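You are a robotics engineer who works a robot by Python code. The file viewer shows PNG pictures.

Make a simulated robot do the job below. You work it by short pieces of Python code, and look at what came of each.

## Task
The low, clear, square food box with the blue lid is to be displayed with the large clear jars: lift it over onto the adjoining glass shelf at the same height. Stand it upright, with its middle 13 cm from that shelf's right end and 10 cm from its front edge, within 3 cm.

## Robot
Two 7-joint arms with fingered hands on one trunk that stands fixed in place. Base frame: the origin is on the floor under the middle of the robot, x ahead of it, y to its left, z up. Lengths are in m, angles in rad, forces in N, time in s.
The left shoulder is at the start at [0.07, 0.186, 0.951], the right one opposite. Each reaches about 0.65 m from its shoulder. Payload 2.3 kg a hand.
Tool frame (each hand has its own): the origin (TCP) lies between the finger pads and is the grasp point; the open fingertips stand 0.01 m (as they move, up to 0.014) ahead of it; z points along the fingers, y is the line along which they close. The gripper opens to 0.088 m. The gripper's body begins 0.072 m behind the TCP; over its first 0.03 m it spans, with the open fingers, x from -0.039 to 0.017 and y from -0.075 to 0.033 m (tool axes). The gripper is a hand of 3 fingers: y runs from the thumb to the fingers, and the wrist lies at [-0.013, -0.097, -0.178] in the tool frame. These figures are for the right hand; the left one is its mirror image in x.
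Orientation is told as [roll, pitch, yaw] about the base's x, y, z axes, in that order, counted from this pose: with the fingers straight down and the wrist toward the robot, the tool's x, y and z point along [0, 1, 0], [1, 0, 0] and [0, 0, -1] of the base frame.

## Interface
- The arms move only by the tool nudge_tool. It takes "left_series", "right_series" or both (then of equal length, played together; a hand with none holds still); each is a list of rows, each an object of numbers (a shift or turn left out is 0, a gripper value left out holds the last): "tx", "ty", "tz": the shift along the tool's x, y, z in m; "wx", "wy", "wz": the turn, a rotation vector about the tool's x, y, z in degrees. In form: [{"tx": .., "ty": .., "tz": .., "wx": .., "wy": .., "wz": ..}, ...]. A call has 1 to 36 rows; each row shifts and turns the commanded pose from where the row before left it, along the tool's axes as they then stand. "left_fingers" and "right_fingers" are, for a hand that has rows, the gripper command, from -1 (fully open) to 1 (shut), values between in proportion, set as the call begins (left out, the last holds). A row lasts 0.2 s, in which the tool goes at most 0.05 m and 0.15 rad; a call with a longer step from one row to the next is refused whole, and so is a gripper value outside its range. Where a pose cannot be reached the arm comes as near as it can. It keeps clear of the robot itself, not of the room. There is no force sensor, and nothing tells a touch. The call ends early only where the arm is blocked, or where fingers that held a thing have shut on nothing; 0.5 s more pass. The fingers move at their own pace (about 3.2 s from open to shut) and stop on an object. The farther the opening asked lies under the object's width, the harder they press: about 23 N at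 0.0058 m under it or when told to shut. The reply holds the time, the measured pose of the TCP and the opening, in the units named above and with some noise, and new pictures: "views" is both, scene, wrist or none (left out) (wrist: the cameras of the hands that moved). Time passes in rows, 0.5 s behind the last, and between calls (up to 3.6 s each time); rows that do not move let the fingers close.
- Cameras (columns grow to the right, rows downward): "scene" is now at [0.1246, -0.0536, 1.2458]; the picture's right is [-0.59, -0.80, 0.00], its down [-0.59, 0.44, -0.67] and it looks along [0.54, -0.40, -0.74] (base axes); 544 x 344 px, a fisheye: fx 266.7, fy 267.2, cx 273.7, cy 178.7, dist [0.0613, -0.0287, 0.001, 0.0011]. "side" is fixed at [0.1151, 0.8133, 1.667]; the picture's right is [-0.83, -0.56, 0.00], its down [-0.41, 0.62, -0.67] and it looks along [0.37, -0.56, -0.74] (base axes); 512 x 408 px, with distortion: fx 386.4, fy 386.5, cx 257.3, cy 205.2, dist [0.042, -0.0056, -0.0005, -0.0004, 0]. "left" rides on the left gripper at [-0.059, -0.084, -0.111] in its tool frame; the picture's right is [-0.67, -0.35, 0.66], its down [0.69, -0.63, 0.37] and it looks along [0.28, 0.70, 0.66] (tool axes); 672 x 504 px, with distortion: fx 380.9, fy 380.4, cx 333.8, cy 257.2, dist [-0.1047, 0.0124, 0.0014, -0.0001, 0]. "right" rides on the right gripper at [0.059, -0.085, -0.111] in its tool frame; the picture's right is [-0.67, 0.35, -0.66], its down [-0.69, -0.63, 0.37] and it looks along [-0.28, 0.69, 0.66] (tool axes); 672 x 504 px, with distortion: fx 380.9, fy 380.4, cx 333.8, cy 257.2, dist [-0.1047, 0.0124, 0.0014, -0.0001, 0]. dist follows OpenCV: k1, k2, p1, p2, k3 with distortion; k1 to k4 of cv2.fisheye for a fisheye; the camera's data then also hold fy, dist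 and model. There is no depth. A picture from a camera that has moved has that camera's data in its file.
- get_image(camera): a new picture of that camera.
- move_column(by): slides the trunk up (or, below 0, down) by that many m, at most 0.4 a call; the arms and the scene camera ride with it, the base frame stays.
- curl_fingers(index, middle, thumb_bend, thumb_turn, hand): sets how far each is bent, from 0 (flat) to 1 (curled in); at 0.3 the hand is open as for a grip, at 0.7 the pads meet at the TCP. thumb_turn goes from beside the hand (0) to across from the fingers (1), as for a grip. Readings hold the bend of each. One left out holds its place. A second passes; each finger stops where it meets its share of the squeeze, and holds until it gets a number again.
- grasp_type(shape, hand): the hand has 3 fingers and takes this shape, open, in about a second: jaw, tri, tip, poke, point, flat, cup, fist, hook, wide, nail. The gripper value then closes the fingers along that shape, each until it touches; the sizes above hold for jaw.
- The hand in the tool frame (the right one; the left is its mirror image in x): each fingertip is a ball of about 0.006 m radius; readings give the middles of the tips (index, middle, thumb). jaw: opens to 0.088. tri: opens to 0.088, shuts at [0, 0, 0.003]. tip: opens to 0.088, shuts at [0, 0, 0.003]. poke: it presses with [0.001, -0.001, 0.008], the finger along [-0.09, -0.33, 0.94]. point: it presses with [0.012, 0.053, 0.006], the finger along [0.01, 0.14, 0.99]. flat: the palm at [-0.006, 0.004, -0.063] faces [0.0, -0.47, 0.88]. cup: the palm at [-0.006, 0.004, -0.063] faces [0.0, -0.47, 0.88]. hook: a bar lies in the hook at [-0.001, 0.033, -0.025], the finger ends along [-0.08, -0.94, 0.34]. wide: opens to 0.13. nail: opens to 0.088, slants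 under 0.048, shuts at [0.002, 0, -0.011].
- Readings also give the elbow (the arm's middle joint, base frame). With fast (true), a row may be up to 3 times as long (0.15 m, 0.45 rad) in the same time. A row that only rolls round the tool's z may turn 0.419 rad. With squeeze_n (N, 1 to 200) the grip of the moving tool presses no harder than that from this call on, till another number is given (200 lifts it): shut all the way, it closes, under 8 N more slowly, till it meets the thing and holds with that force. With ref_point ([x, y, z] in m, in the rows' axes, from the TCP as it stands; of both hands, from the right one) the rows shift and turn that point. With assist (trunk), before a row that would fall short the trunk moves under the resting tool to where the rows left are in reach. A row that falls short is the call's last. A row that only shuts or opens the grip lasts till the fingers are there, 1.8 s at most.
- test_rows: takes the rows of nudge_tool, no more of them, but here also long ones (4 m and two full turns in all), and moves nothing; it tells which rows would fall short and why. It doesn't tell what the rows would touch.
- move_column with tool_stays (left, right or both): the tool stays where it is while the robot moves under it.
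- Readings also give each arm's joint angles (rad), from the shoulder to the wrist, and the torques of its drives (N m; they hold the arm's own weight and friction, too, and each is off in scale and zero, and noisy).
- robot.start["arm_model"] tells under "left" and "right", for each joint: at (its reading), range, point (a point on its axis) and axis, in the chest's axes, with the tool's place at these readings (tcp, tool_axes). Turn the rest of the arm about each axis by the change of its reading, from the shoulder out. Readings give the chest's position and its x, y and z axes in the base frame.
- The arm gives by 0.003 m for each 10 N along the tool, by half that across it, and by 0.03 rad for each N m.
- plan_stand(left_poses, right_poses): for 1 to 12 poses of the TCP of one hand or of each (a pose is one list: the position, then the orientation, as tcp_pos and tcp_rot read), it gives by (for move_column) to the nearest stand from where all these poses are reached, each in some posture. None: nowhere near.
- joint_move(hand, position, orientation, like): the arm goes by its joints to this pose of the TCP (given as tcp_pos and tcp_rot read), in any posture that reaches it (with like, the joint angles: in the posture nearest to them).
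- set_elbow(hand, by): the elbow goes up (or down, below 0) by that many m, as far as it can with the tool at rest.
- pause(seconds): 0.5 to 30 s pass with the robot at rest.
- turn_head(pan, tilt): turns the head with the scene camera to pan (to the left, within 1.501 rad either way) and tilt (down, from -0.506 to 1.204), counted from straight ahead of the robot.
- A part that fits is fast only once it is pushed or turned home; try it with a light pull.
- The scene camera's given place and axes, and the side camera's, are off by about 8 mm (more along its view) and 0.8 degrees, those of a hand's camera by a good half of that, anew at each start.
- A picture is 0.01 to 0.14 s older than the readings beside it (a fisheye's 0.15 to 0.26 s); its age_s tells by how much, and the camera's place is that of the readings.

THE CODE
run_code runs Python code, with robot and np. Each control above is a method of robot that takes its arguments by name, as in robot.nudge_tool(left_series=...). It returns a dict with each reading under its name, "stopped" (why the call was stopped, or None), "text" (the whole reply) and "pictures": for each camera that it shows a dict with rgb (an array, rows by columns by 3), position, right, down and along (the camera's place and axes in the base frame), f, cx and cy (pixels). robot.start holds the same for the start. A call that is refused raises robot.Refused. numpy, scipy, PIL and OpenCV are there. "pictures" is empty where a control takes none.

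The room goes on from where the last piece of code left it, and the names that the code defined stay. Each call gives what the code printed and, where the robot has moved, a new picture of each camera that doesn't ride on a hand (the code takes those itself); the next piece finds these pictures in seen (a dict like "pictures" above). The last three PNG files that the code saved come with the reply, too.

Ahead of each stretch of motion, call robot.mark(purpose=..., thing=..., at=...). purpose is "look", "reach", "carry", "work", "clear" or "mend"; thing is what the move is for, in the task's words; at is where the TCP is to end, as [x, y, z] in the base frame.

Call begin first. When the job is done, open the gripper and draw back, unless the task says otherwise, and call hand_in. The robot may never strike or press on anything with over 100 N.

Request:
begin()

```text
The code runs in /workdir/runs/start0.
time: 0.0
left_tcp_pos: [0.4516, 0.0584, 1.0854]
left_tcp_rot: [0.003, 0.002, 0.0]
left_opening: 0.0875
left_shape: jaw
left_bend: [0.3, 0.3, 0.3, 0.97]
left_fingertips: [[-0.0049, 0.0495, 0.0024], [0.0087, 0.0501, 0.0031], [-0.0004, -0.0499, 0.0009]]
left_joint angles: [2.473, -0.003, 1.354, 0.553, 1.887, 1.674, -2.595]
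left_joint torques: [5.67, 0.39, 1.18, -0.83, -0.13, -0.46, 0.09]
left_elbow: [0.2154, 0.1648, 1.1274]
right_tcp_pos: [0.3651, -0.2702, 1.1075]
right_tcp_rot: [0.003, 0.002, -0.001]
right_opening: 0.0874
right_shape: jaw
right_bend: [0.3, 0.3, 0.3, 0.97]
right_fingertips: [[0.0054, 0.0496, 0.0013], [-0.0099, 0.0505, 0.0025], [0.0001, -0.05, 0.0007]]
right_joint angles: [2.969, 0.654, 0.836, 1.082, -0.97, -1.663, 0.237]
right_joint torques: [2.95, -2.9, 1.47, -1.63, -0.11, 0.28, 0.02]
right_elbow: [0.1151, -0.3121, 1.1363]
trunk travel left (down, up): [-0.509, 0.331]
chest position: [0.0037, -0.003, 0.9512]
chest axes: [[1.0, -0.0002, -0.004], [0.0002, 1.0, 0.0019], [0.004, -0.0019, 1.0]]
head pan, tilt: [-0.635, 0.826]
at 0 s; pictures: scene, side
```

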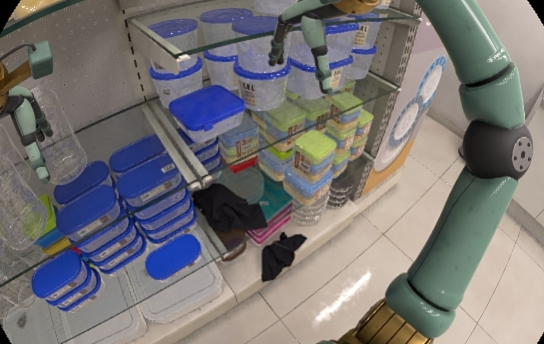

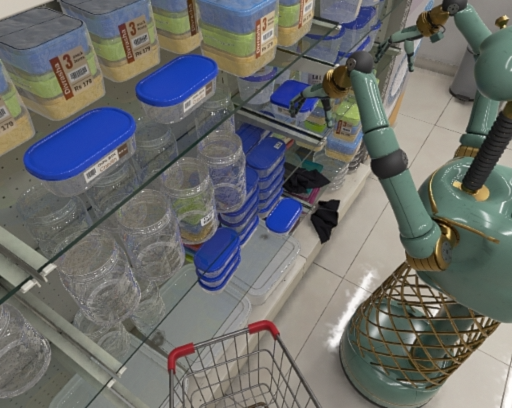

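```python
from PIL import Image
import cv2, json
st=robot.start
print(st.keys())
for k,v in st['pictures'].items():
    print(k,{a:(b if a!='rgb' else b.shape) for a,b in v.items()})
print(st['arm_model'])
def save(p,name,scale=2,crop=None):
    im=Image.fromarray(p['rgb'] if isinstance(p,dict) else p)
    if crop: im=im.crop(crop)
    im=im.resize((int(im.width*scale),int(im.height*scale)),Image.LANCZOS)
    im.save(name)
save(st['pictures']['scene'],'scene.png',3)
save(st['pictures']['side'],'side.png',3)
```

```text
dict_keys(['stopped', 'text', 'time', 'left_tcp_pos', 'left_tcp_rot', 'left_opening', 'left_shape', 'left_bend', 'left_fingertips', 'left_joint angles', 'left_joint torques', 'left_elbow', 'right_tcp_pos', 'right_tcp_rot', 'right_opening', 'right_shape', 'right_bend', 'right_fingertips', 'right_joint angles', 'right_joint torques', 'right_elbow', 'trunk travel left (down, up)', 'chest position', 'chest axes', 'head pan, tilt', 'pictures', 'arm_model'])
scene {'position': array([ 0.1246, -0.0536,  1.2458]), 'right': array([-0.5936, -0.8047,  0.0009]), 'down': array([-0.5942,  0.4376, -0.6749]), 'along': array([ 0.5427, -0.4012, -0.7379]), 'f': 266.7, 'cx': 273.7, 'cy': 178.7, 'fy': 267.2, 'dist': array([ 0.0613, -0.0287,  0.001 ,  0.0011]), 'model': 'fisheye', 'age_s': 0.229, 'rgb': (344, 544, 3)}
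right {'position': array([ 0.2821, -0.2117,  1.2197]), 'right': array([ 0.3486, -0.6718,  0.6535]), 'down': array([-0.6306, -0.6839, -0.3667]), 'along': array([ 0.6933, -0.2843, -0.6621]), 'f': 380.9, 'cx': 333.8, 'cy': 257.2, 'fy': 380.4, 'dist': array([-1.047e-01,  1.240e-02,  1.400e-03, -1.000e-04,  0.000e+00]), 'model': 'radial', 'age_s': 0.115, 'rgb': (504, 672, 3)}
left {'position': array([ 0.3672, -0.0027,  1.1972]), 'right': array([-0.3498, -0.6685, -0.6563]), 'down': array([-0.6285,  0.687 , -0.3647]), 'along': array([ 0.6947,  0.285 , -0.6606]), 'f': 380.9, 'cx': 333.8, 'cy': 257.2, 'fy': 380.4, 'dist': array([-1.047e-01,  1.240e-02,  1.400e-03, -1.000e-04,  0.000e+00]), 'model': 'radial', 'age_s': 0.127, 'rgb': (504, 672, 3)}
side {'position': array([0.1151, 0.8133, 1.667 ]), 'right': array([-0.8311, -0.5561,  0.    ]), 'down': array([-0.4137,  0.6182, -0.6684]), 'along': array([ 0.3717, -0.5555, -0.7438]), 'f': 386.4, 'cx': 257.3, 'cy': 205.2, 'fy': 386.5, 'dist': array([ 0.042 , -0.0056, -0.0005, -0.0004,  0.    ]), 'model': 'radial', 'age_s': 0.112, 'rgb': (408, 512, 3)}
{'left': {'at': [2.47226, -0.00419, 1.35438, 0.55257, 1.88757, 1.67377, -2.5953], 'range': [[-1.15192, 2.96706], [-0.40143, 2.56563], [-2.56563, 2.56563], [0.03491, 2.51327], [-2.86234, 2.86234], [-2.00713, 2.00713], [-3.00197, 3.00197]], 'point': [[0.0662, 0.134, -0.0003], [0.0662, 0.1877, -0.0004], [0.1086, 0.1875, 0.0536], [0.2113, 0.1646, 0.1765], [0.2569, 0.1489, 0.2292], [0.3449, 0.0749, 0.3153], [0.3783, 0.0748, 0.2716]], 'axis': [[0.0, -1.0, 0.0019], [-0.7867, 0.0012, 0.6173], [-0.6173, 0.0028, -0.7867], [0.7689, 0.2136, -0.6026], [-0.6128, 0.5151, -0.5993], [0.4128, 0.8553, 0.3131], [-0.6073, 0.0023, 0.7944]], 'slides': [False, False, False, False, False, False, False], 'tcp': [0.443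, 0.0617, 0.1381], 'tool_axes': [[0.0001, 1.0, -0.0028], [1.0, -0.0001, 0.0069], [0.0069, -0.0028, -1.0]]}, 'right': {'at': [2.96811, 0.6552, 0.83566, 1.08228, -0.9704, -1.66243, 0.23736], 'range': [[-1.15192, 2.96706], [-0.40143, 2.56563], [-2.56563, 2.56563], [0.03491, 2.51327], [-2.86234, 2.86234], [-2.00713, 2.00713], [-3.00197, 3.00197]], 'point': [[0.0662, -0.1304, 0.0002], [0.0662, -0.1842, 0.0003], [0.0754, -0.2259, 0.0541], [0.1138, -0.3097, 0.187], [0.1568, -0.3125, 0.244], [0.2593, -0.2788, 0.3387], [0.2927, -0.2789, 0.295]], 'axis': [[0.0, -1.0, 0.0019], [0.9857, -0.0003, -0.1686], [0.1337, -0.6078, 0.7828], [-0.6623, 0.5328, 0.5268], [0.7138, 0.2348, 0.6598], [0.1862, -0.9718, 0.1444], [0.607, -0.0018, -0.7947]], 'slides': [False, False, False, False, False, False, False], 'tcp': [0.3573, -0.2665, 0.1615], 'tool_axes': [[0.0007, 1.0, -0.0017], [1.0, -0.0007, 0.0065], [0.0065, -0.0017, -1.0]]}}
at 0 s; pictures: scene.png, side.png
```

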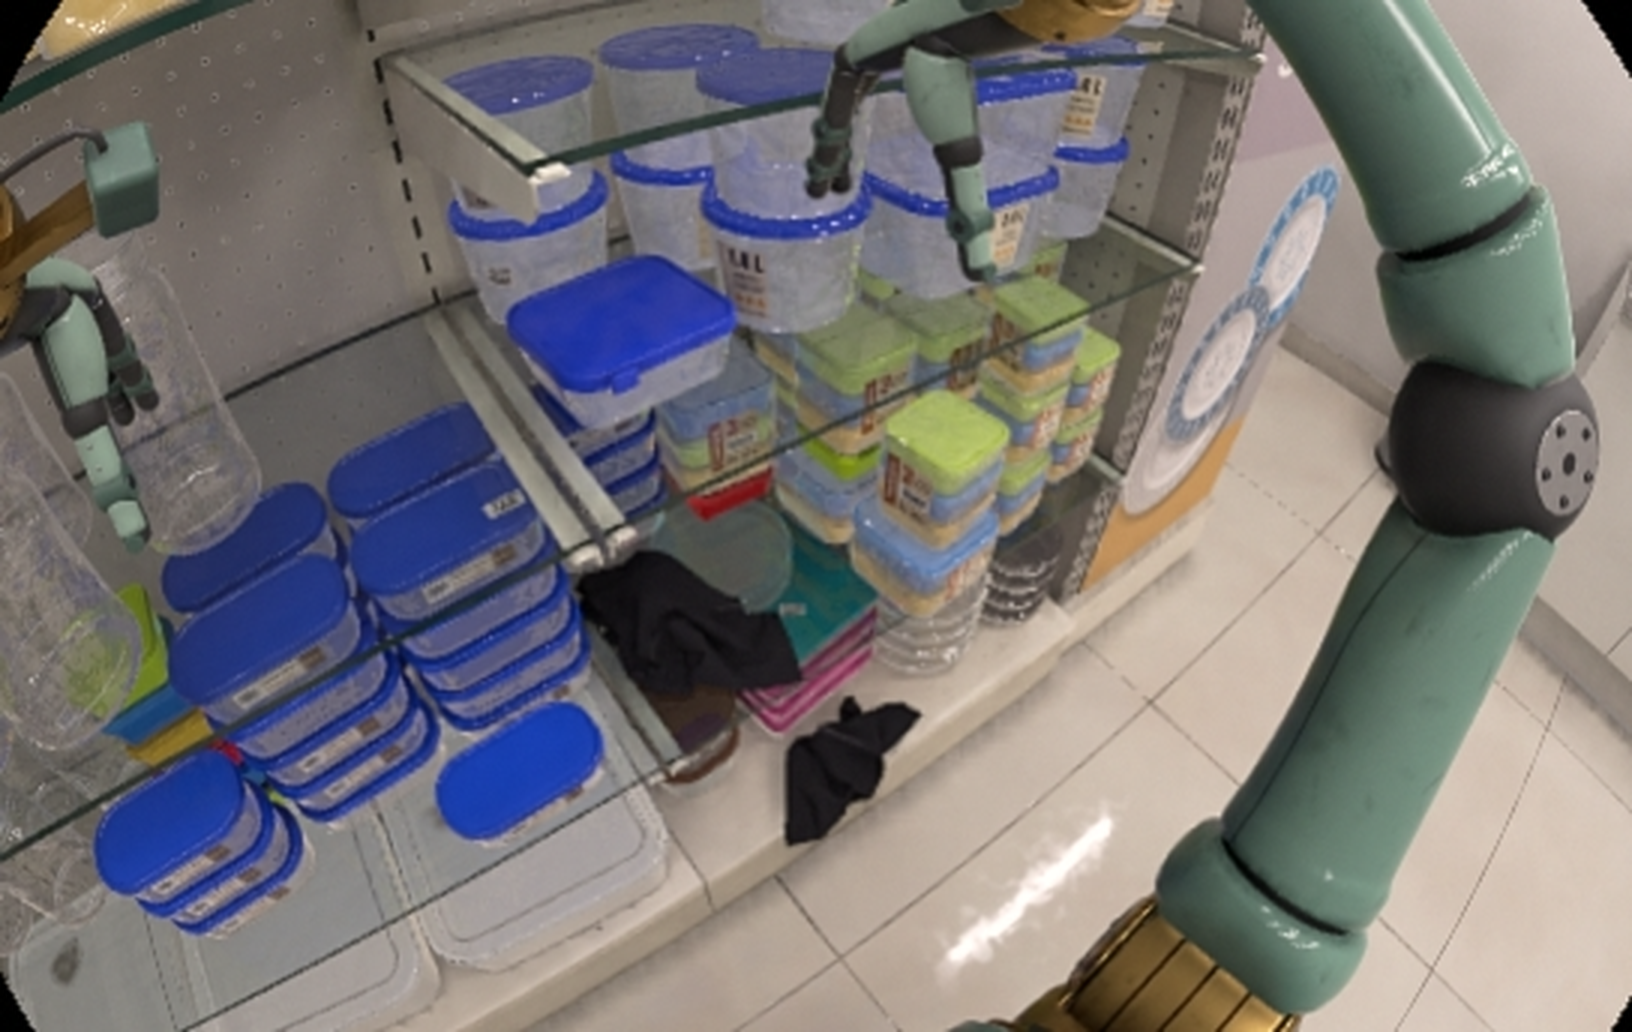

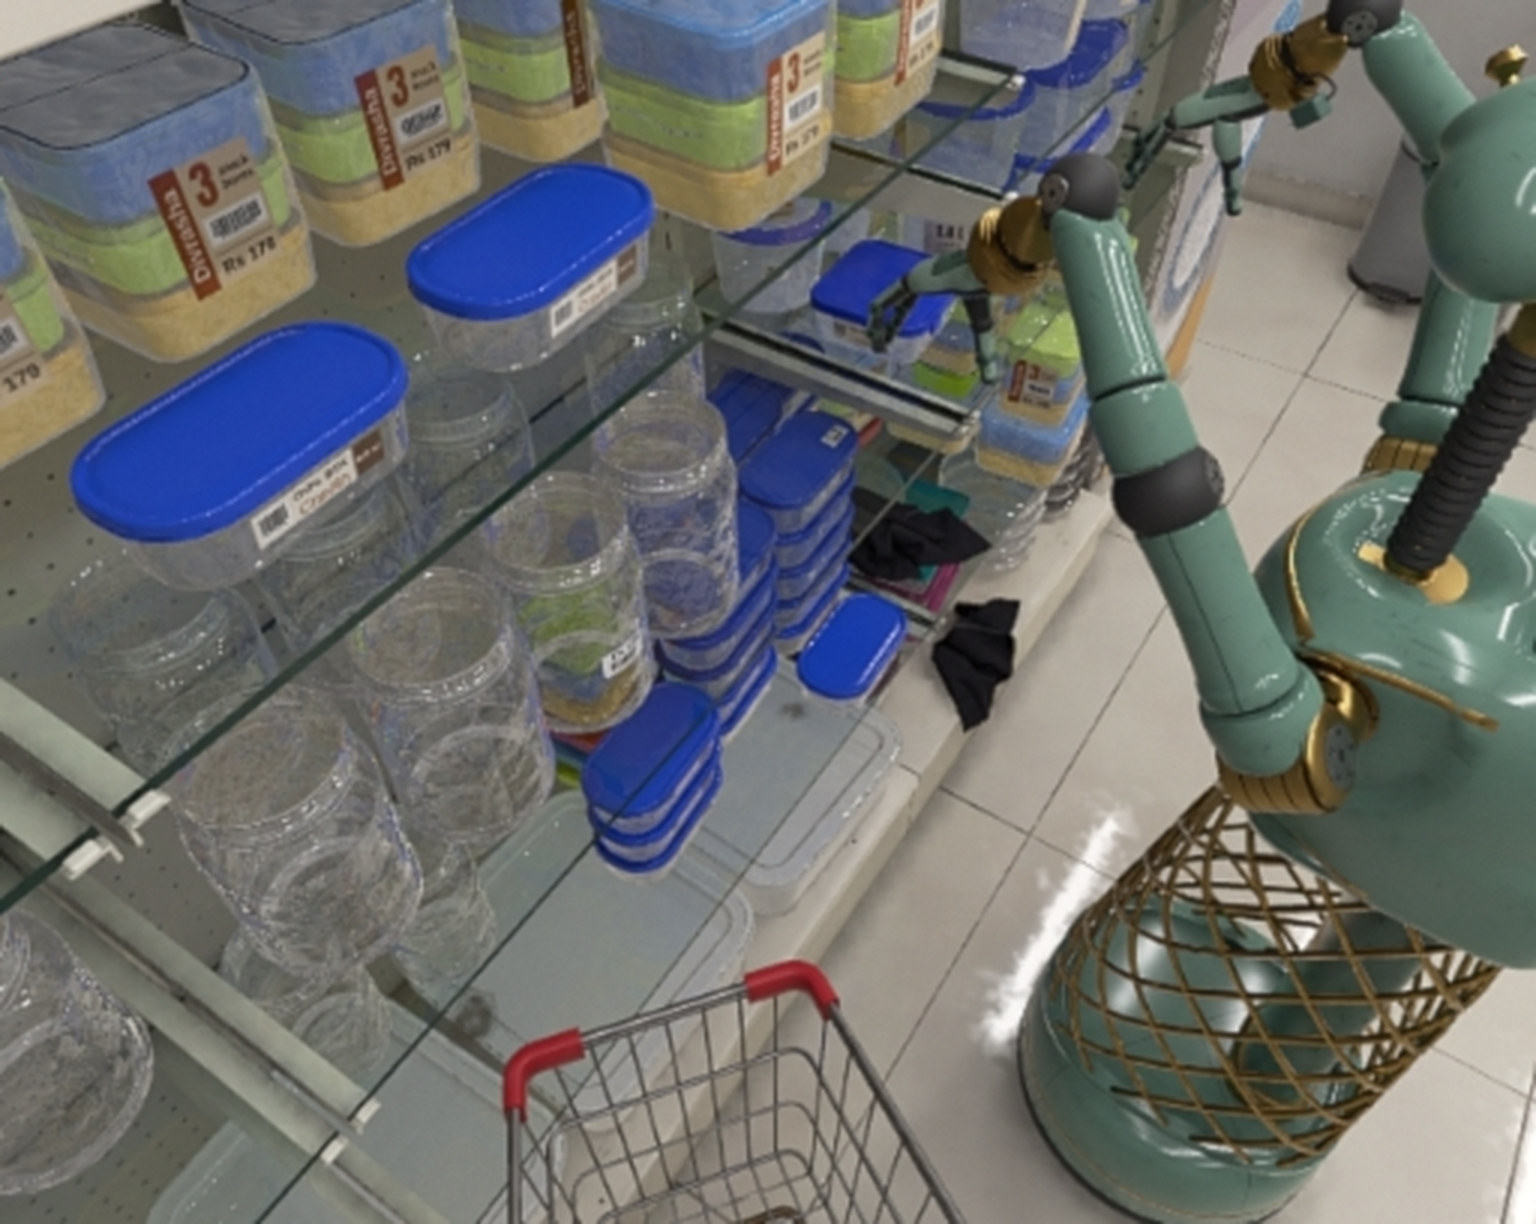

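```python
save(st['pictures']['left'],'left.png',2)
save(st['pictures']['right'],'right.png',2)
```

```text
at 0 s; pictures: left.png, right.png
```

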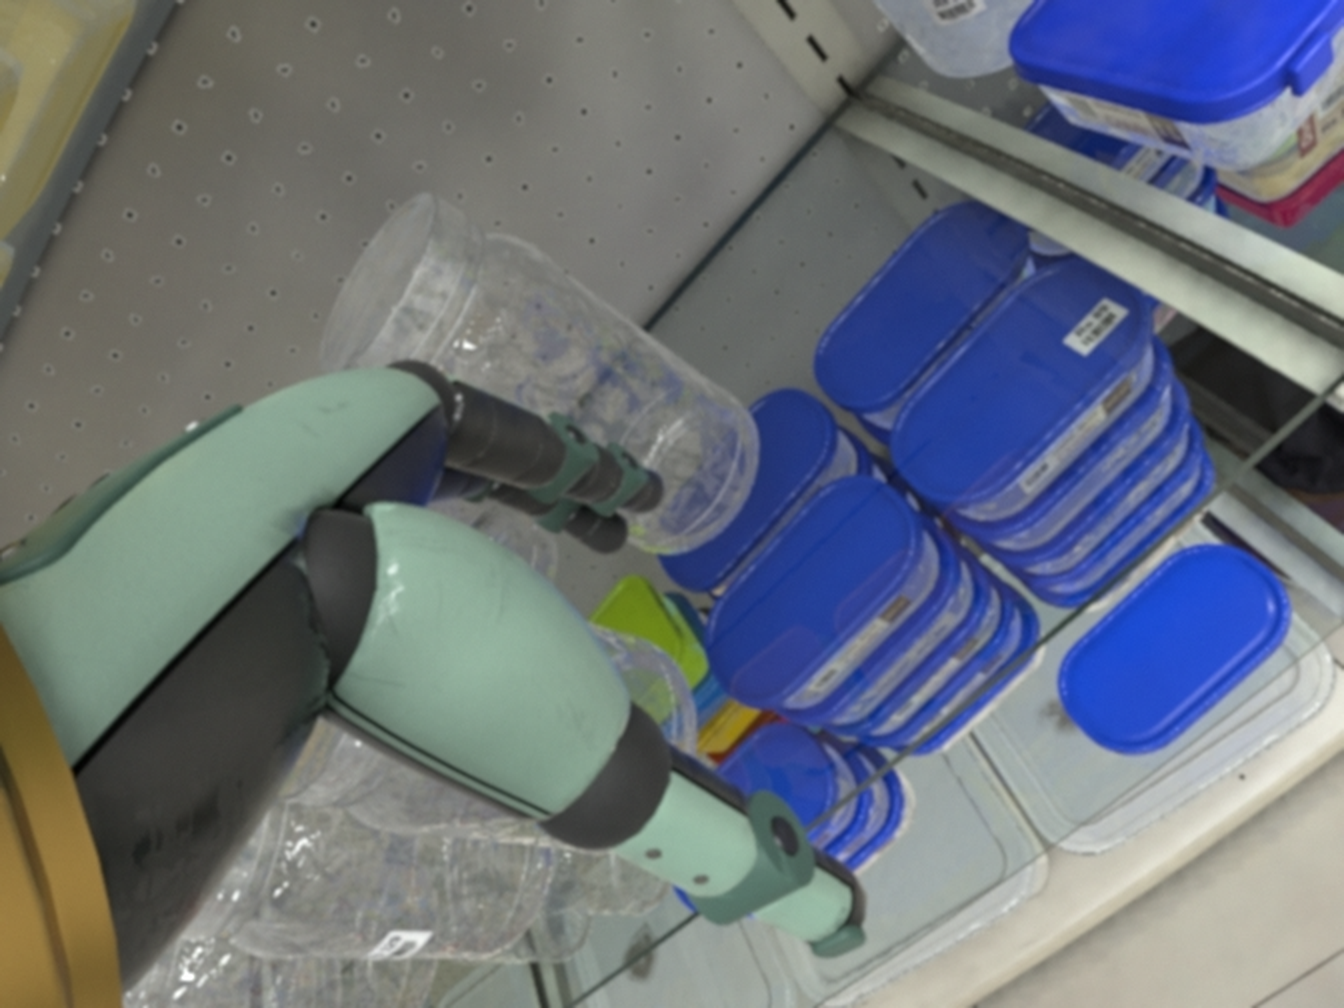

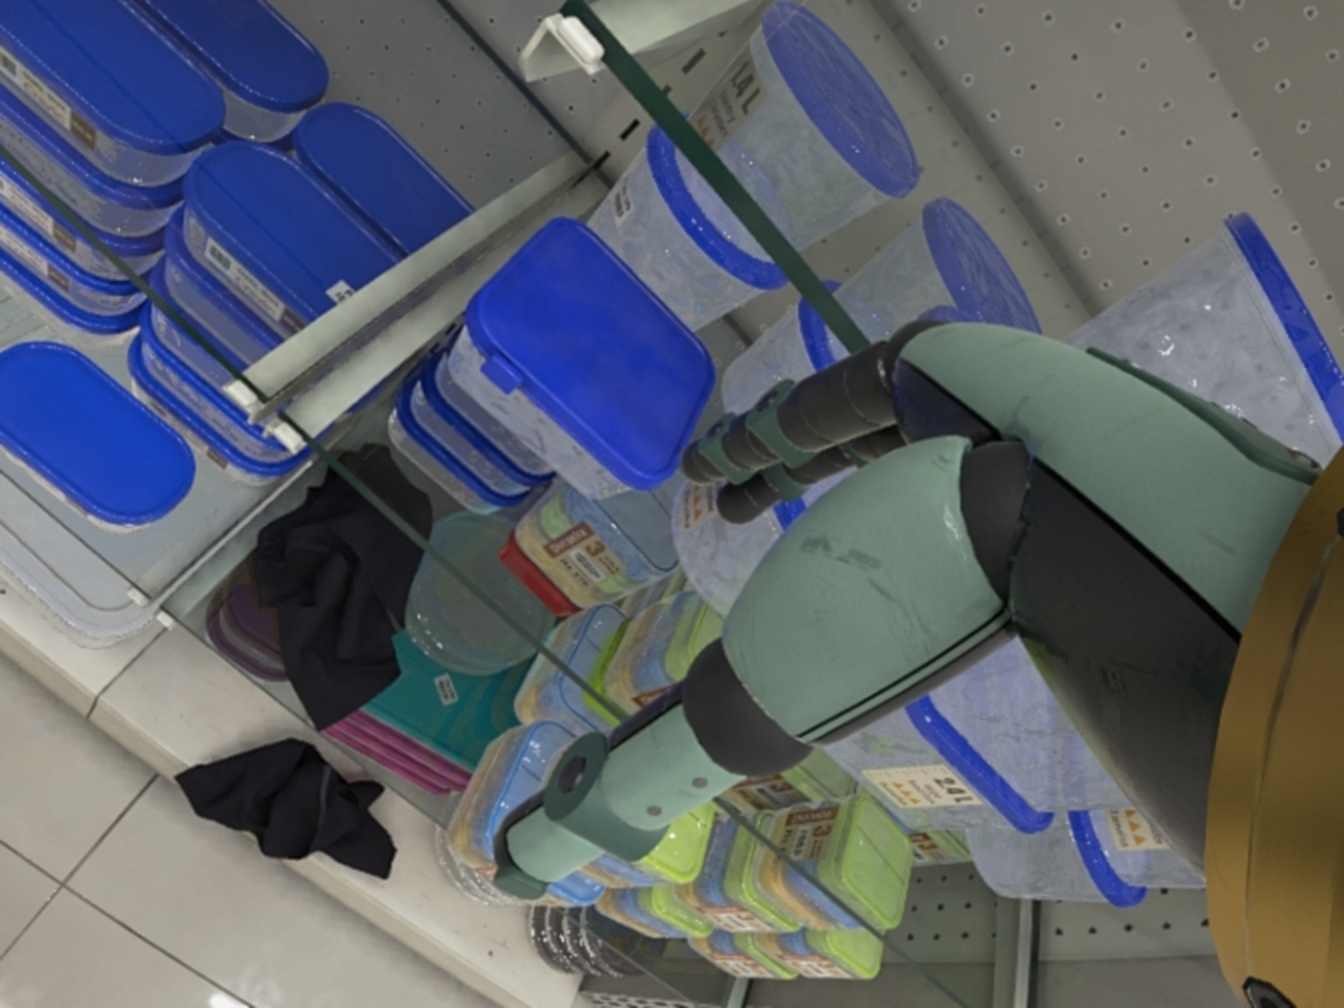

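```python
from PIL import ImageDraw
from scipy.spatial.transform import Rotation as Rot
from scipy.optimize import least_squares
def Kmat(p): return np.array([[p['f'],0,p['cx']],[0,p['fy'],p['cy']],[0,0,1.]])
def Rm(p): return np.array([p['right'],p['down'],p['along']])
def ray(p,u,v):
    pt=np.array([[[u,v]]],float)
    if p['model']=='fisheye':
        q=cv2.fisheye.undistortPoints(pt,Kmat(p),np.array(p['dist']))[0,0]
    else:
        q=cv2.undistortPointsIter(pt,Kmat(p),np.array(p['dist']),None,None,(cv2.TERM_CRITERIA_COUNT,50,1e-9))[0,0]
    d=Rm(p).T@np.array([q[0],q[1],1]); return d/np.linalg.norm(d)
def proj(p,X):
    X=np.atleast_2d(np.array(X,float)); c=(X-p['position'])@Rm(p).T
    if p['model']=='fisheye':
        r=np.hypot(c[:,0],c[:,1]); th=np.arctan2(r,c[:,2]); k=p['dist']
        td=th*(1+k[0]*th**2+k[1]*th**4+k[2]*th**6+k[3]*th**8)
        return np.c_[p['f']*td*c[:,0]/r+p['cx'],p['fy']*td*c[:,1]/r+p['cy']]
    return cv2.projectPoints(c.reshape(-1,1,3),np.zeros(3),np.zeros(3),Kmat(p),np.array(p['dist']))[0].reshape(-1,2)
def tri(obs):
    A=np.zeros((3,3));b=np.zeros(3)
    for p,u,v in obs:
        d=ray(p,u,v);M=np.eye(3)-np.outer(d,d);A+=M;b+=M@p['position']
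    X=np.linalg.solve(A,b)
    return X.round(4),[ (proj(p,X)[0]-[u,v]).round(1).tolist() for p,u,v in obs]
def onz(p,u,v,z):
    d=ray(p,u,v); return p['position']+d*(z-p['position'][2])/d[2]
def crop(p,box,s,name,pts=None,lines=None,grid=True):
    im=Image.fromarray(p['rgb']).crop(box); im=im.resize((im.width*s,im.height*s),Image.BICUBIC)
    d=ImageDraw.Draw(im)
    T=lambda q:((q[0]+.5-box[0])*s,(q[1]+.5-box[1])*s)
    if grid:
        for u in range((box[0]//10+1)*10,box[2],10):
            x=(u+.5-box[0])*s; d.line([(x,0),(x,8)],fill='yellow'); 
            if u%20==0: d.text((x-8,10),str(u),fill='yellow')
        for v in range((box[1]//10+1)*10,box[3],10):
            y=(v+.5-box[1])*s; d.line([(0,y),(8,y)],fill='yellow'); 
            if v%20==0: d.text((10,y-5),str(v),fill='yellow')
    if pts is not None:
        for q in proj(p,pts):
            x,y=T(q); d.ellipse([x-3,y-3,x+3,y+3],outline='red')
    if lines is not None:
        for L in lines:
            q=proj(p,L); d.line([T(a) for a in q],fill=(255,0,0),width=1)
    im.save(name)
P0={}
for c in ['scene','side','left','right']:
    ims=[]
    for i in range(4):
        r=robot.get_image(camera=c); ims.append(r['pictures'][c]['rgb'].astype(float))
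    p=dict(r['pictures'][c]); p['rgb']=np.mean(ims,0).astype(np.uint8); P0[c]=p
    print(c,p['position'],p['along'])
crop(P0['scene'],(120,0,300,210),6,'a.png')
crop(P0['right'],(90,0,400,280),4,'b.png')
crop(P0['left'],(390,0,672,260),4,'c.png')
```

```text
scene [ 0.1246 -0.0536  1.2458] [ 0.5427 -0.4012 -0.7379]
side [0.1151 0.8133 1.667 ] [ 0.3717 -0.5555 -0.7438]
left [ 0.3672 -0.0027  1.1972] [ 0.6947  0.285  -0.6606]
right [ 0.2821 -0.2117  1.2197] [ 0.6933 -0.2843 -0.6621]
at 0 s; pictures: a.png, b.png, c.png
```

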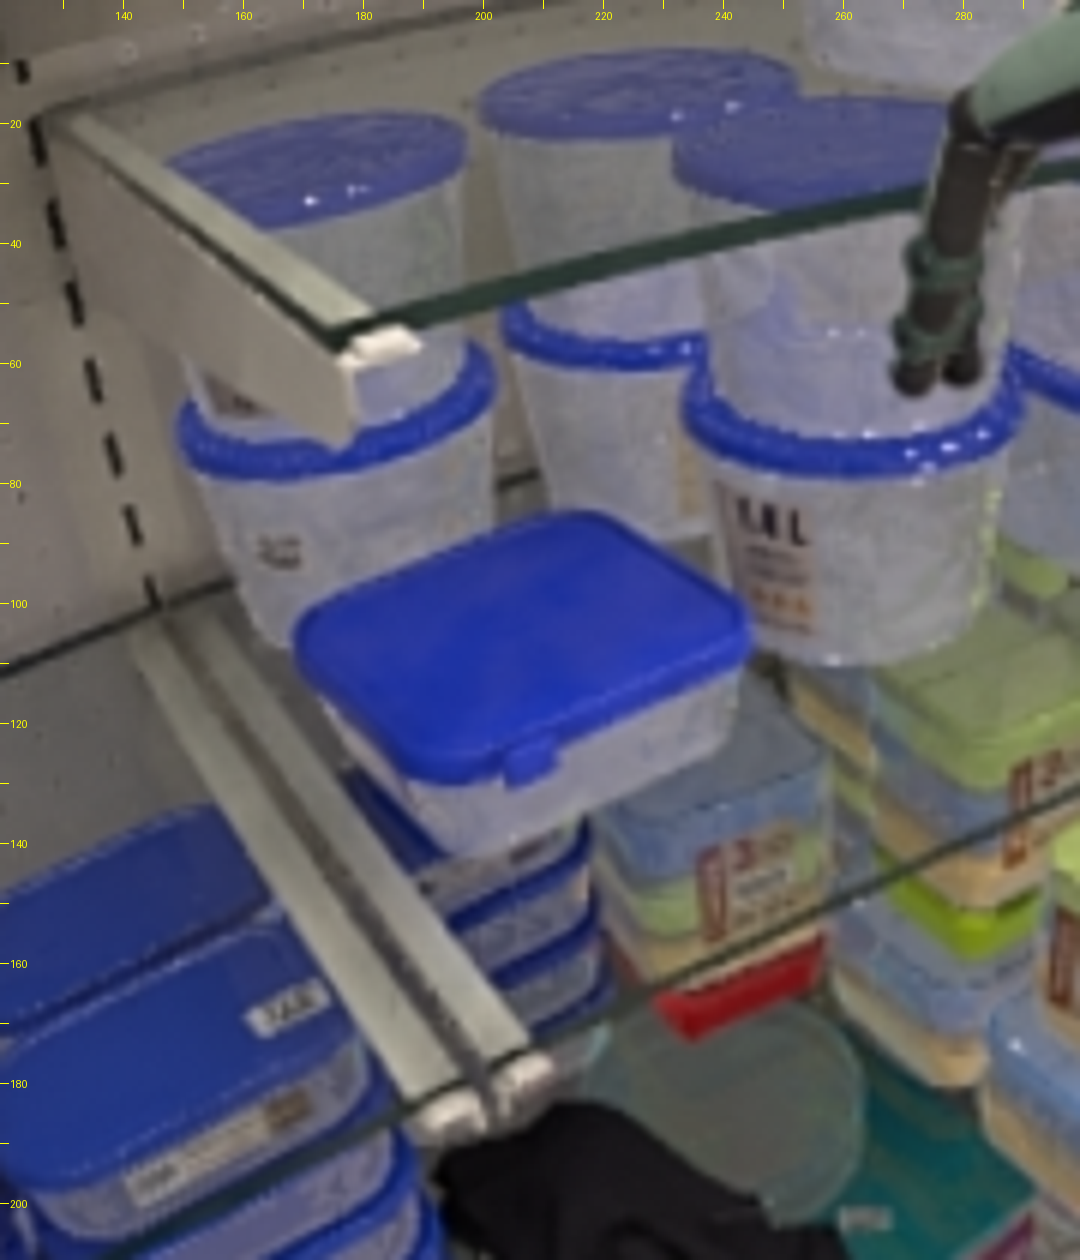

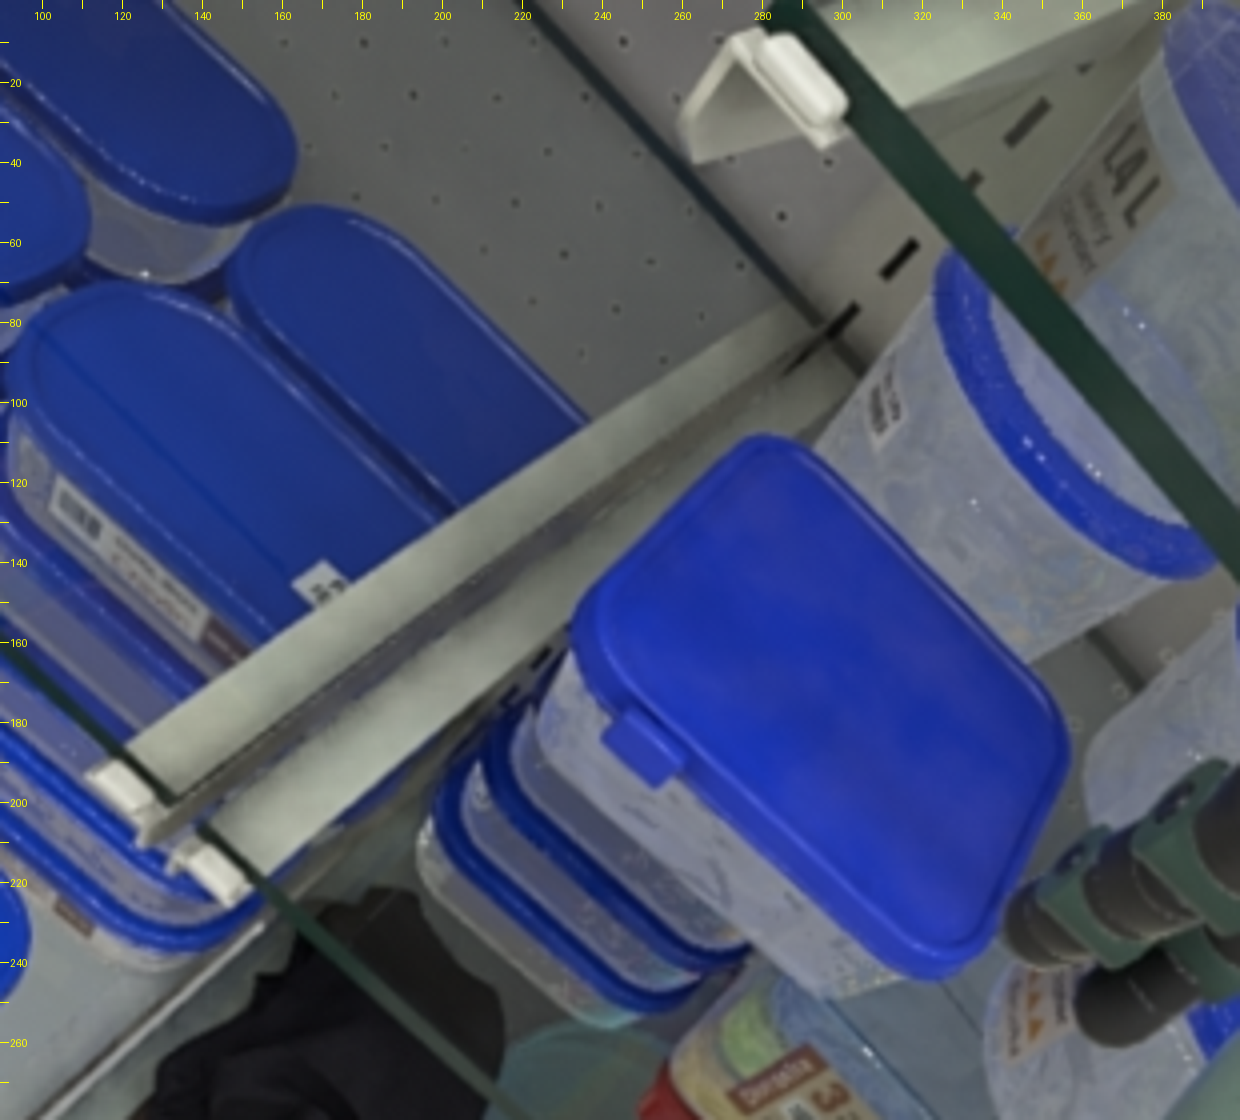

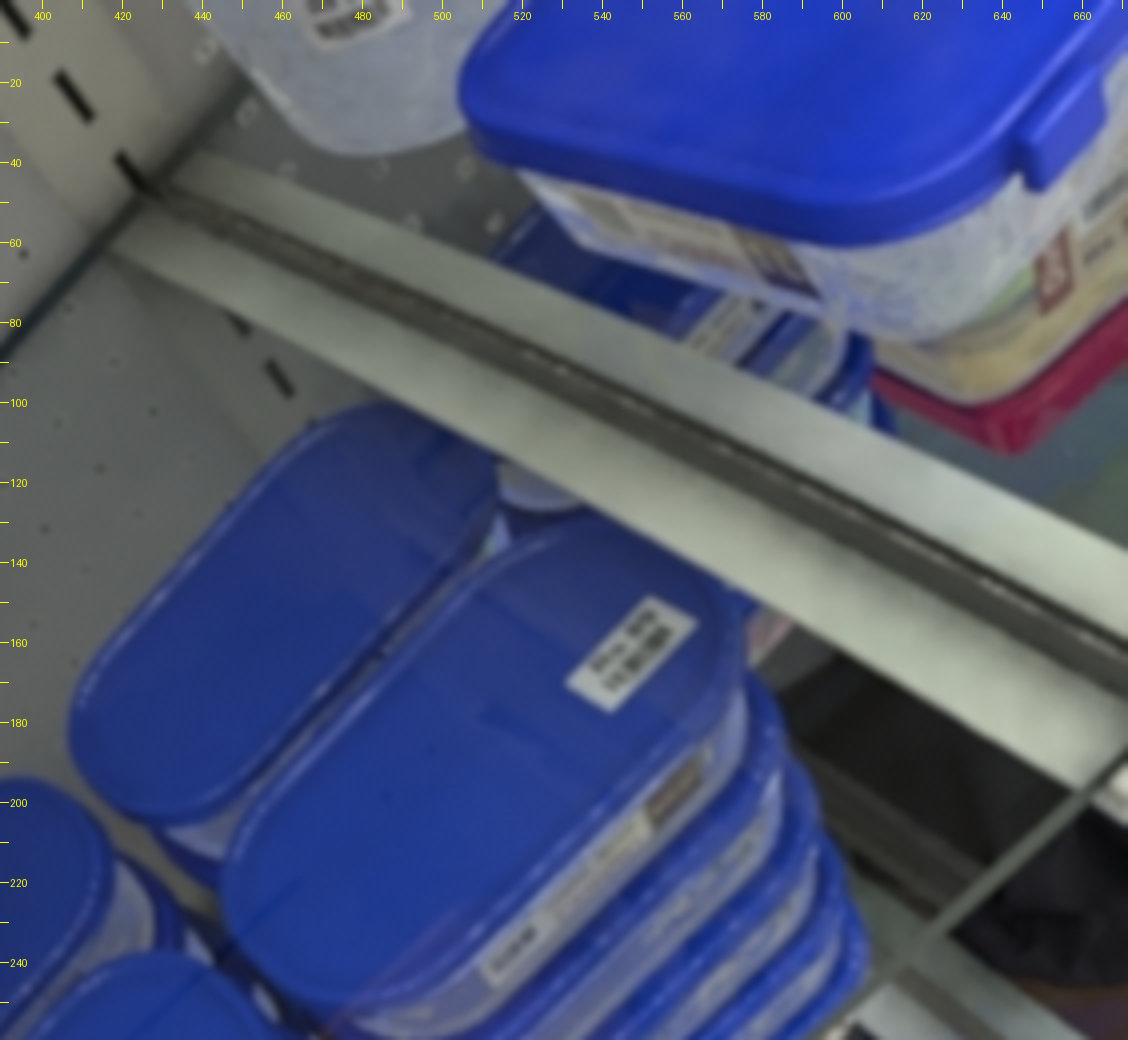

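```python
crop(P0['side'],(220,0,400,170),7,'a.png')
S,L,R_,D=P0['scene'],P0['left'],P0['right'],P0['side']
def cs(x,y): return (S,120+x/6-.5,y/6-.5)
def cr(x,y): return (R_,90+x/4-.5,y/4-.5)
def cl(x,y): return (L,390+x/4-.5,y/4-.5)
print('left clip',tri([cs(448,1113),cr(122,785)]))
print('right clip',tri([cs(522,1072),cr(218,868)]))
print('left bracket front-left',tri([cs(403,1100),cr(124,750),cl(1084,790)]))
print('back joint',tri([cs(158,606),cr(830,335),cl(148,188)]))
print('slot',tri([cs(135,531),cr(899,259),cl(74,97)]))
print('tab',tri([cs(531,760),cr(644,746),cl(1062,125)]))
print('upper clip',tri([cs(385,342),cr(805,75)]))
print('label corner',tri([cs(245,1014),cr(322,561),cl(565,683)]),tri([cs(263,1039),cr(292,583),cl(610,712)]))
```

```text
left clip (array([ 0.5066, -0.129 ,  0.8443]), [[-1.5, -0.9], [-0.7, 3.5]])
right clip (array([ 0.5105, -0.1599,  0.841 ]), [[-1.2, -0.7], [-0.5, 2.8]])
left bracket front-left (array([ 0.4986, -0.1234,  0.8678]), [[2.5, -2.9], [-5.2, 1.2], [-7.0, 2.9]])
back joint (array([ 0.8729, -0.1452,  0.875 ]), [[2.0, -1.5], [-1.6, -0.7], [-2.1, 2.9]])
slot (array([ 0.8788, -0.145 ,  0.9171]), [[1.5, -2.1], [-1.9, 0.2], [-1.5, 3.4]])
tab (array([ 0.5719, -0.214 ,  0.9229]), [[0.7, -3.7], [-3.3, 2.7], [-3.3, 6.0]])
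upper clip (array([ 0.4927, -0.1636,  1.1145]), [[-1.9, -4.0], [-6.8, 9.9]])
label corner (array([ 0.6431, -0.0965,  0.8075]), [[1.8, -2.5], [-2.4, 0.9], [-3.6, 3.8]]) (array([ 0.6266, -0.0975,  0.8066]), [[1.5, -2.7], [-2.8, 1.8], [-3.8, 3.5]])
at 0 s; pictures: a.png
```

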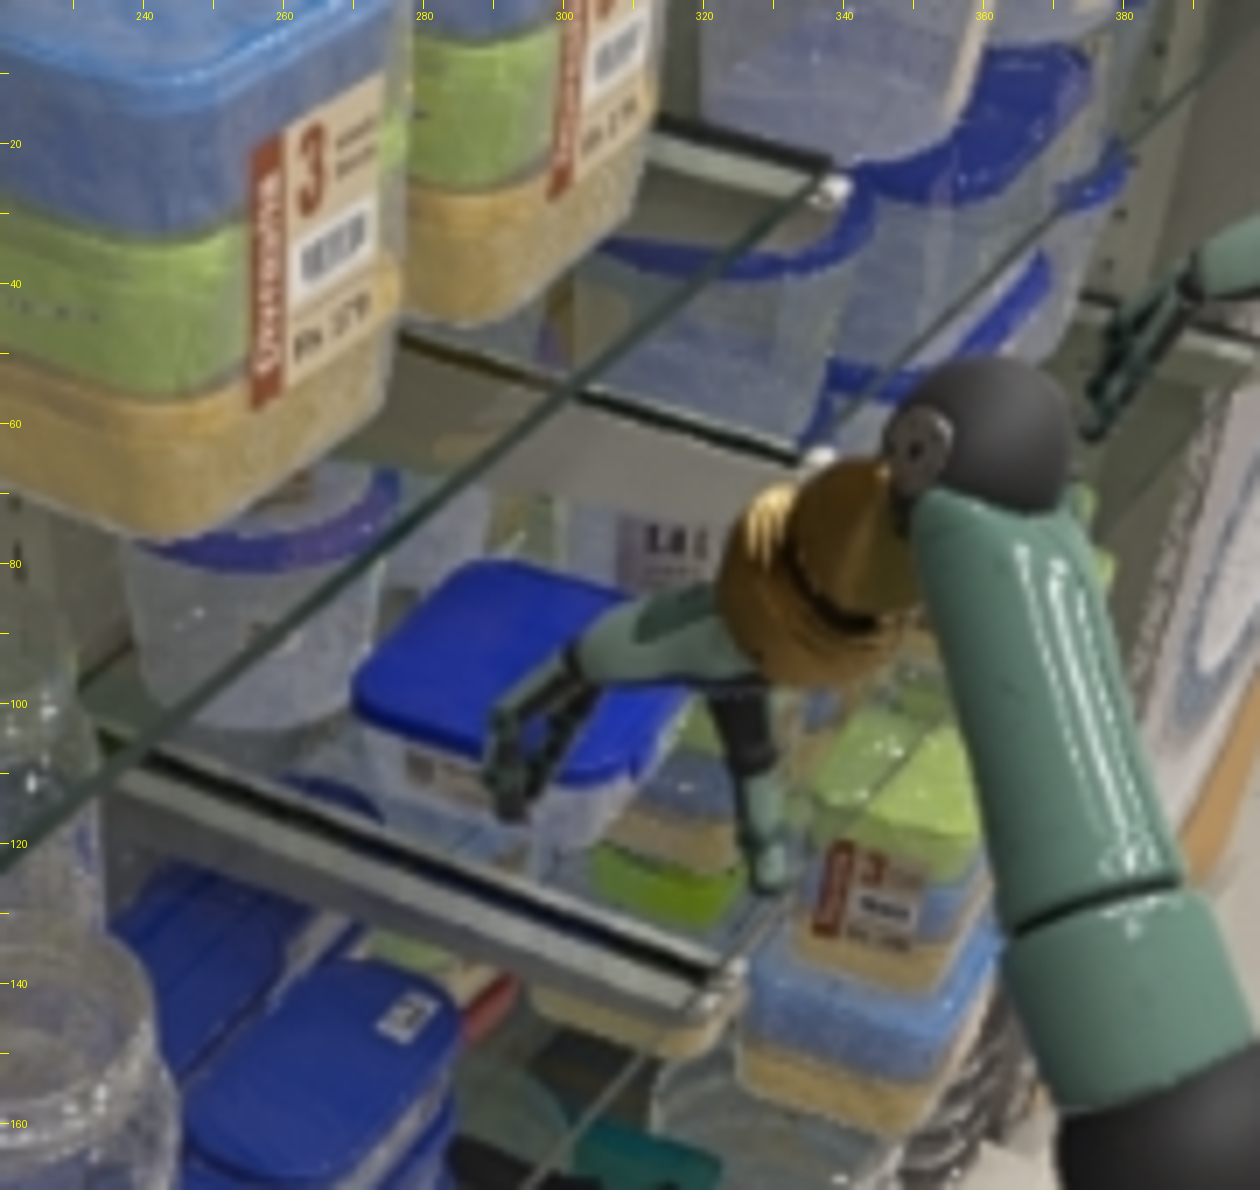

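```python
R0=np.array([[0,1,0],[1,0,0],[0,0,-1.]]).T
def toolR(rot): return Rot.from_euler('xyz',rot).as_matrix()@R0
def rotof(R): return Rot.from_matrix(R@R0.T).as_euler('xyz')
def tips(r,h): return np.array(r[h+'_tcp_pos'])+np.array(r[h+'_fingertips'])@toolR(r[h+'_tcp_rot']).T
tl,tr=tips(st,'left'),tips(st,'right')
allt=np.r_[tl,tr]
def multi(items,name):
    ims=[]
    for p,box,s,pts in items:
        crop(p,box,s,'/tmp/t.png',pts=pts); ims.append(Image.open('/tmp/t.png').copy())
    W=sum(i.width for i in ims);H=max(i.height for i in ims)
    o=Image.new('RGB',(W,H));x=0
    for i in ims:o.paste(i,(x,0));x+=i.width
    o.save(name)
multi([(S,(10,100,80,200),8,allt),(S,(260,30,340,110),8,allt)],'a.png')
multi([(D,(280,85,345,140),10,allt),(D,(365,30,425,85),10,allt)],'b.png')
multi([(L,(270,200,450,500),3,tl),(R_,(230,190,410,470),3,tr)],'c.png')
```

```text
at 0 s; pictures: b.png, t.png, c.png
```

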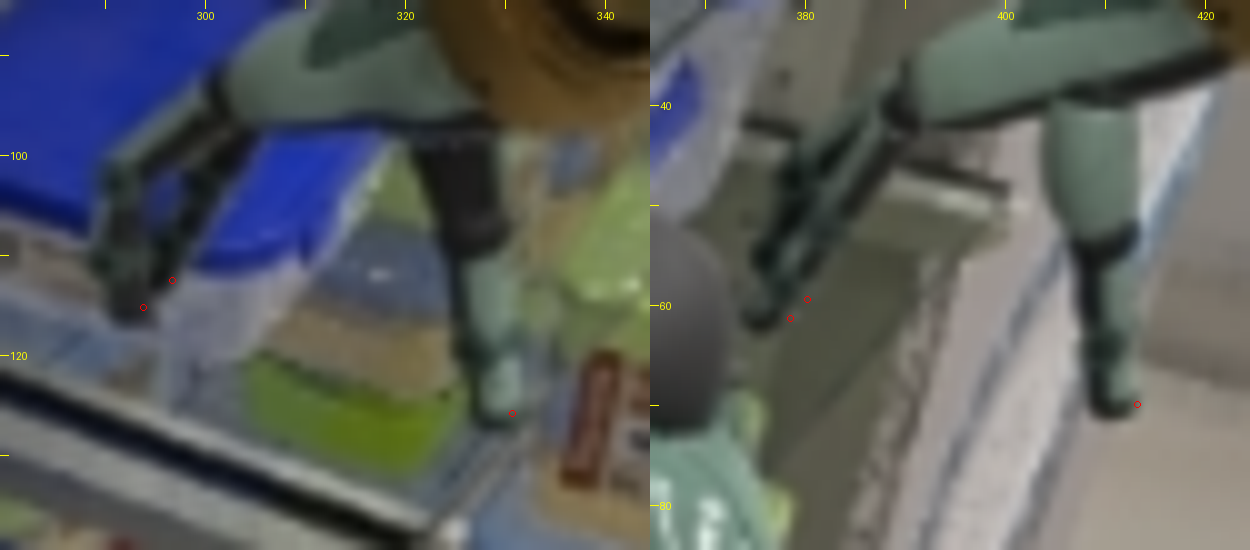

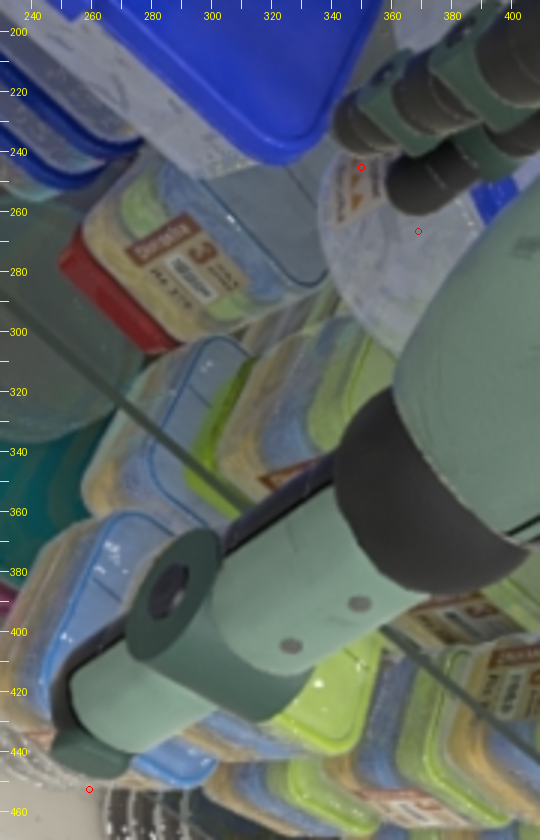

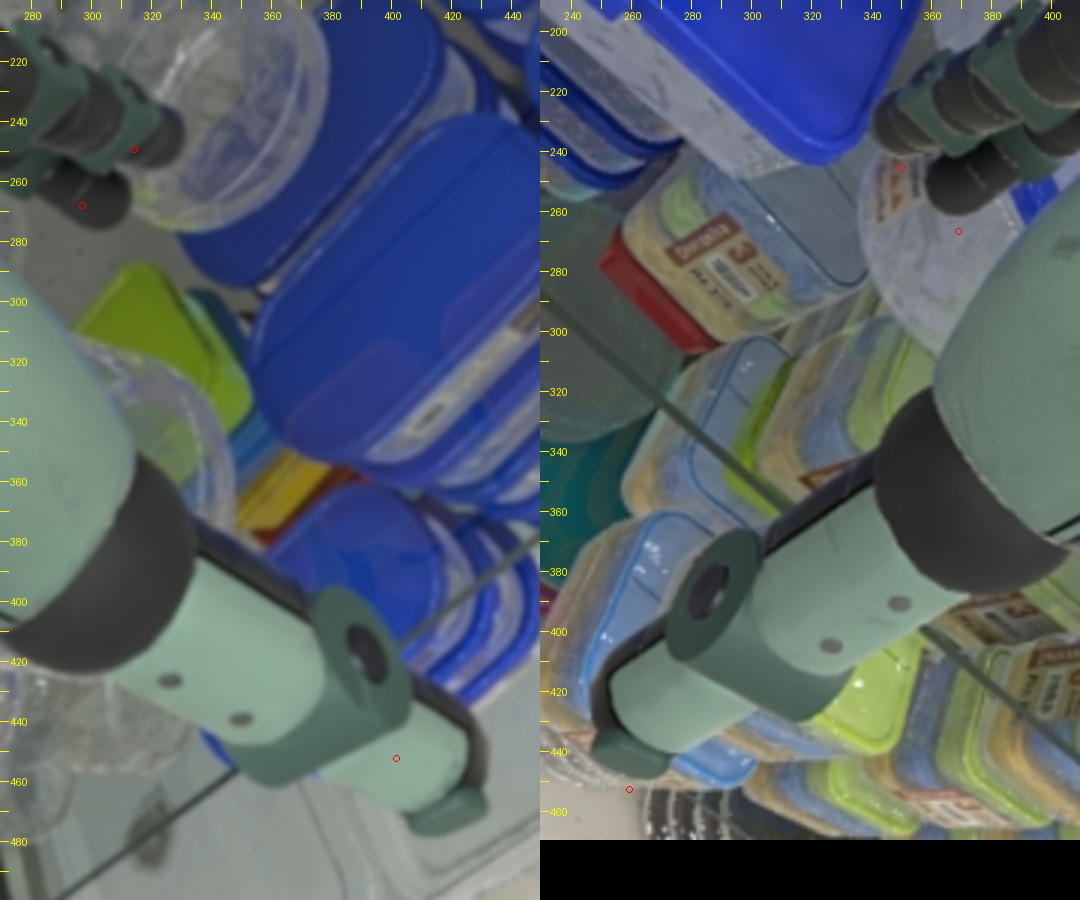

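View /workdir/runs/start0/a.png

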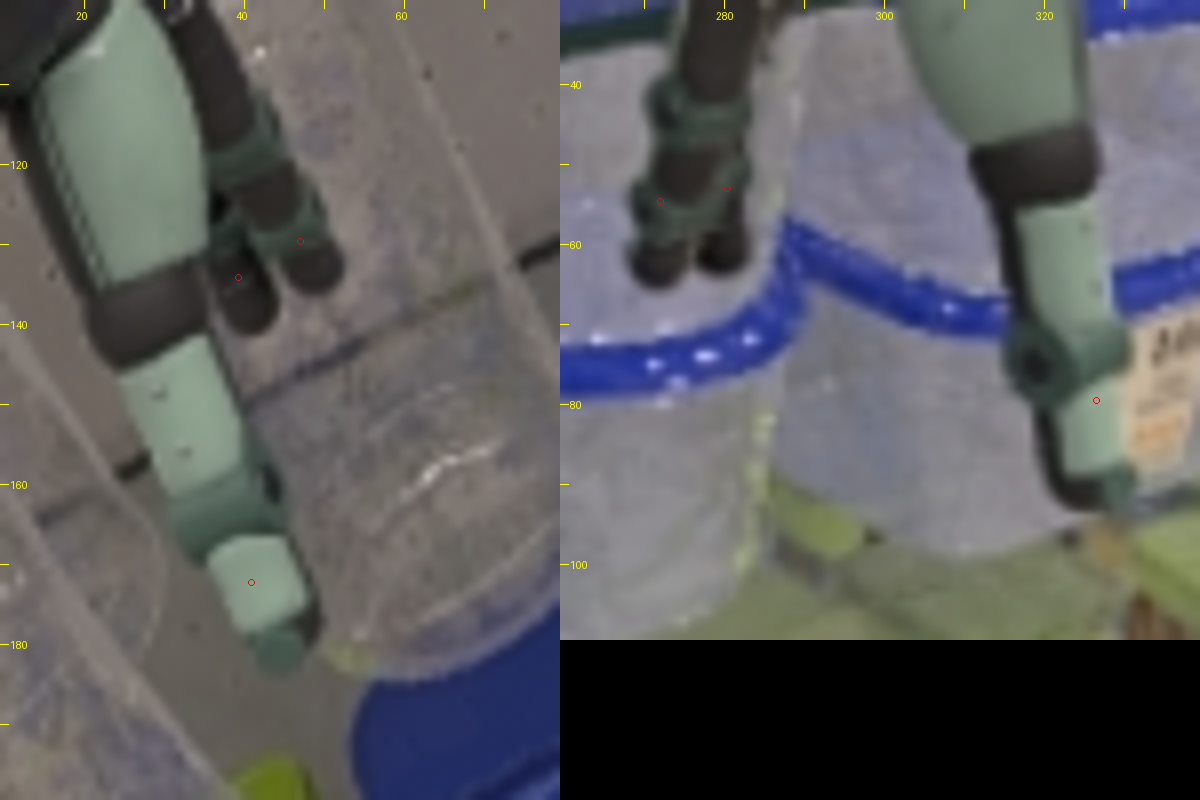

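```python
def multi(items,name):
    ims=[]
    for p,box,s,pts in items:
        crop(p,box,s,'/tmp/t.bmp',pts=pts); ims.append(Image.open('/tmp/t.bmp').copy())
    W=sum(i.width for i in ims);H=max(i.height for i in ims)
    o=Image.new('RGB',(W,H));x=0
    for i in ims:o.paste(i,(x,0));x+=i.width
    o.save(name)
crop(S,(0,170,420,344),4,'a.png')
crop(D,(130,170,400,400),5,'b.png')
crop(R_,(0,240,340,504),4,'c.png')
```

```text
at 0 s; pictures: a.png, b.png, c.png
```

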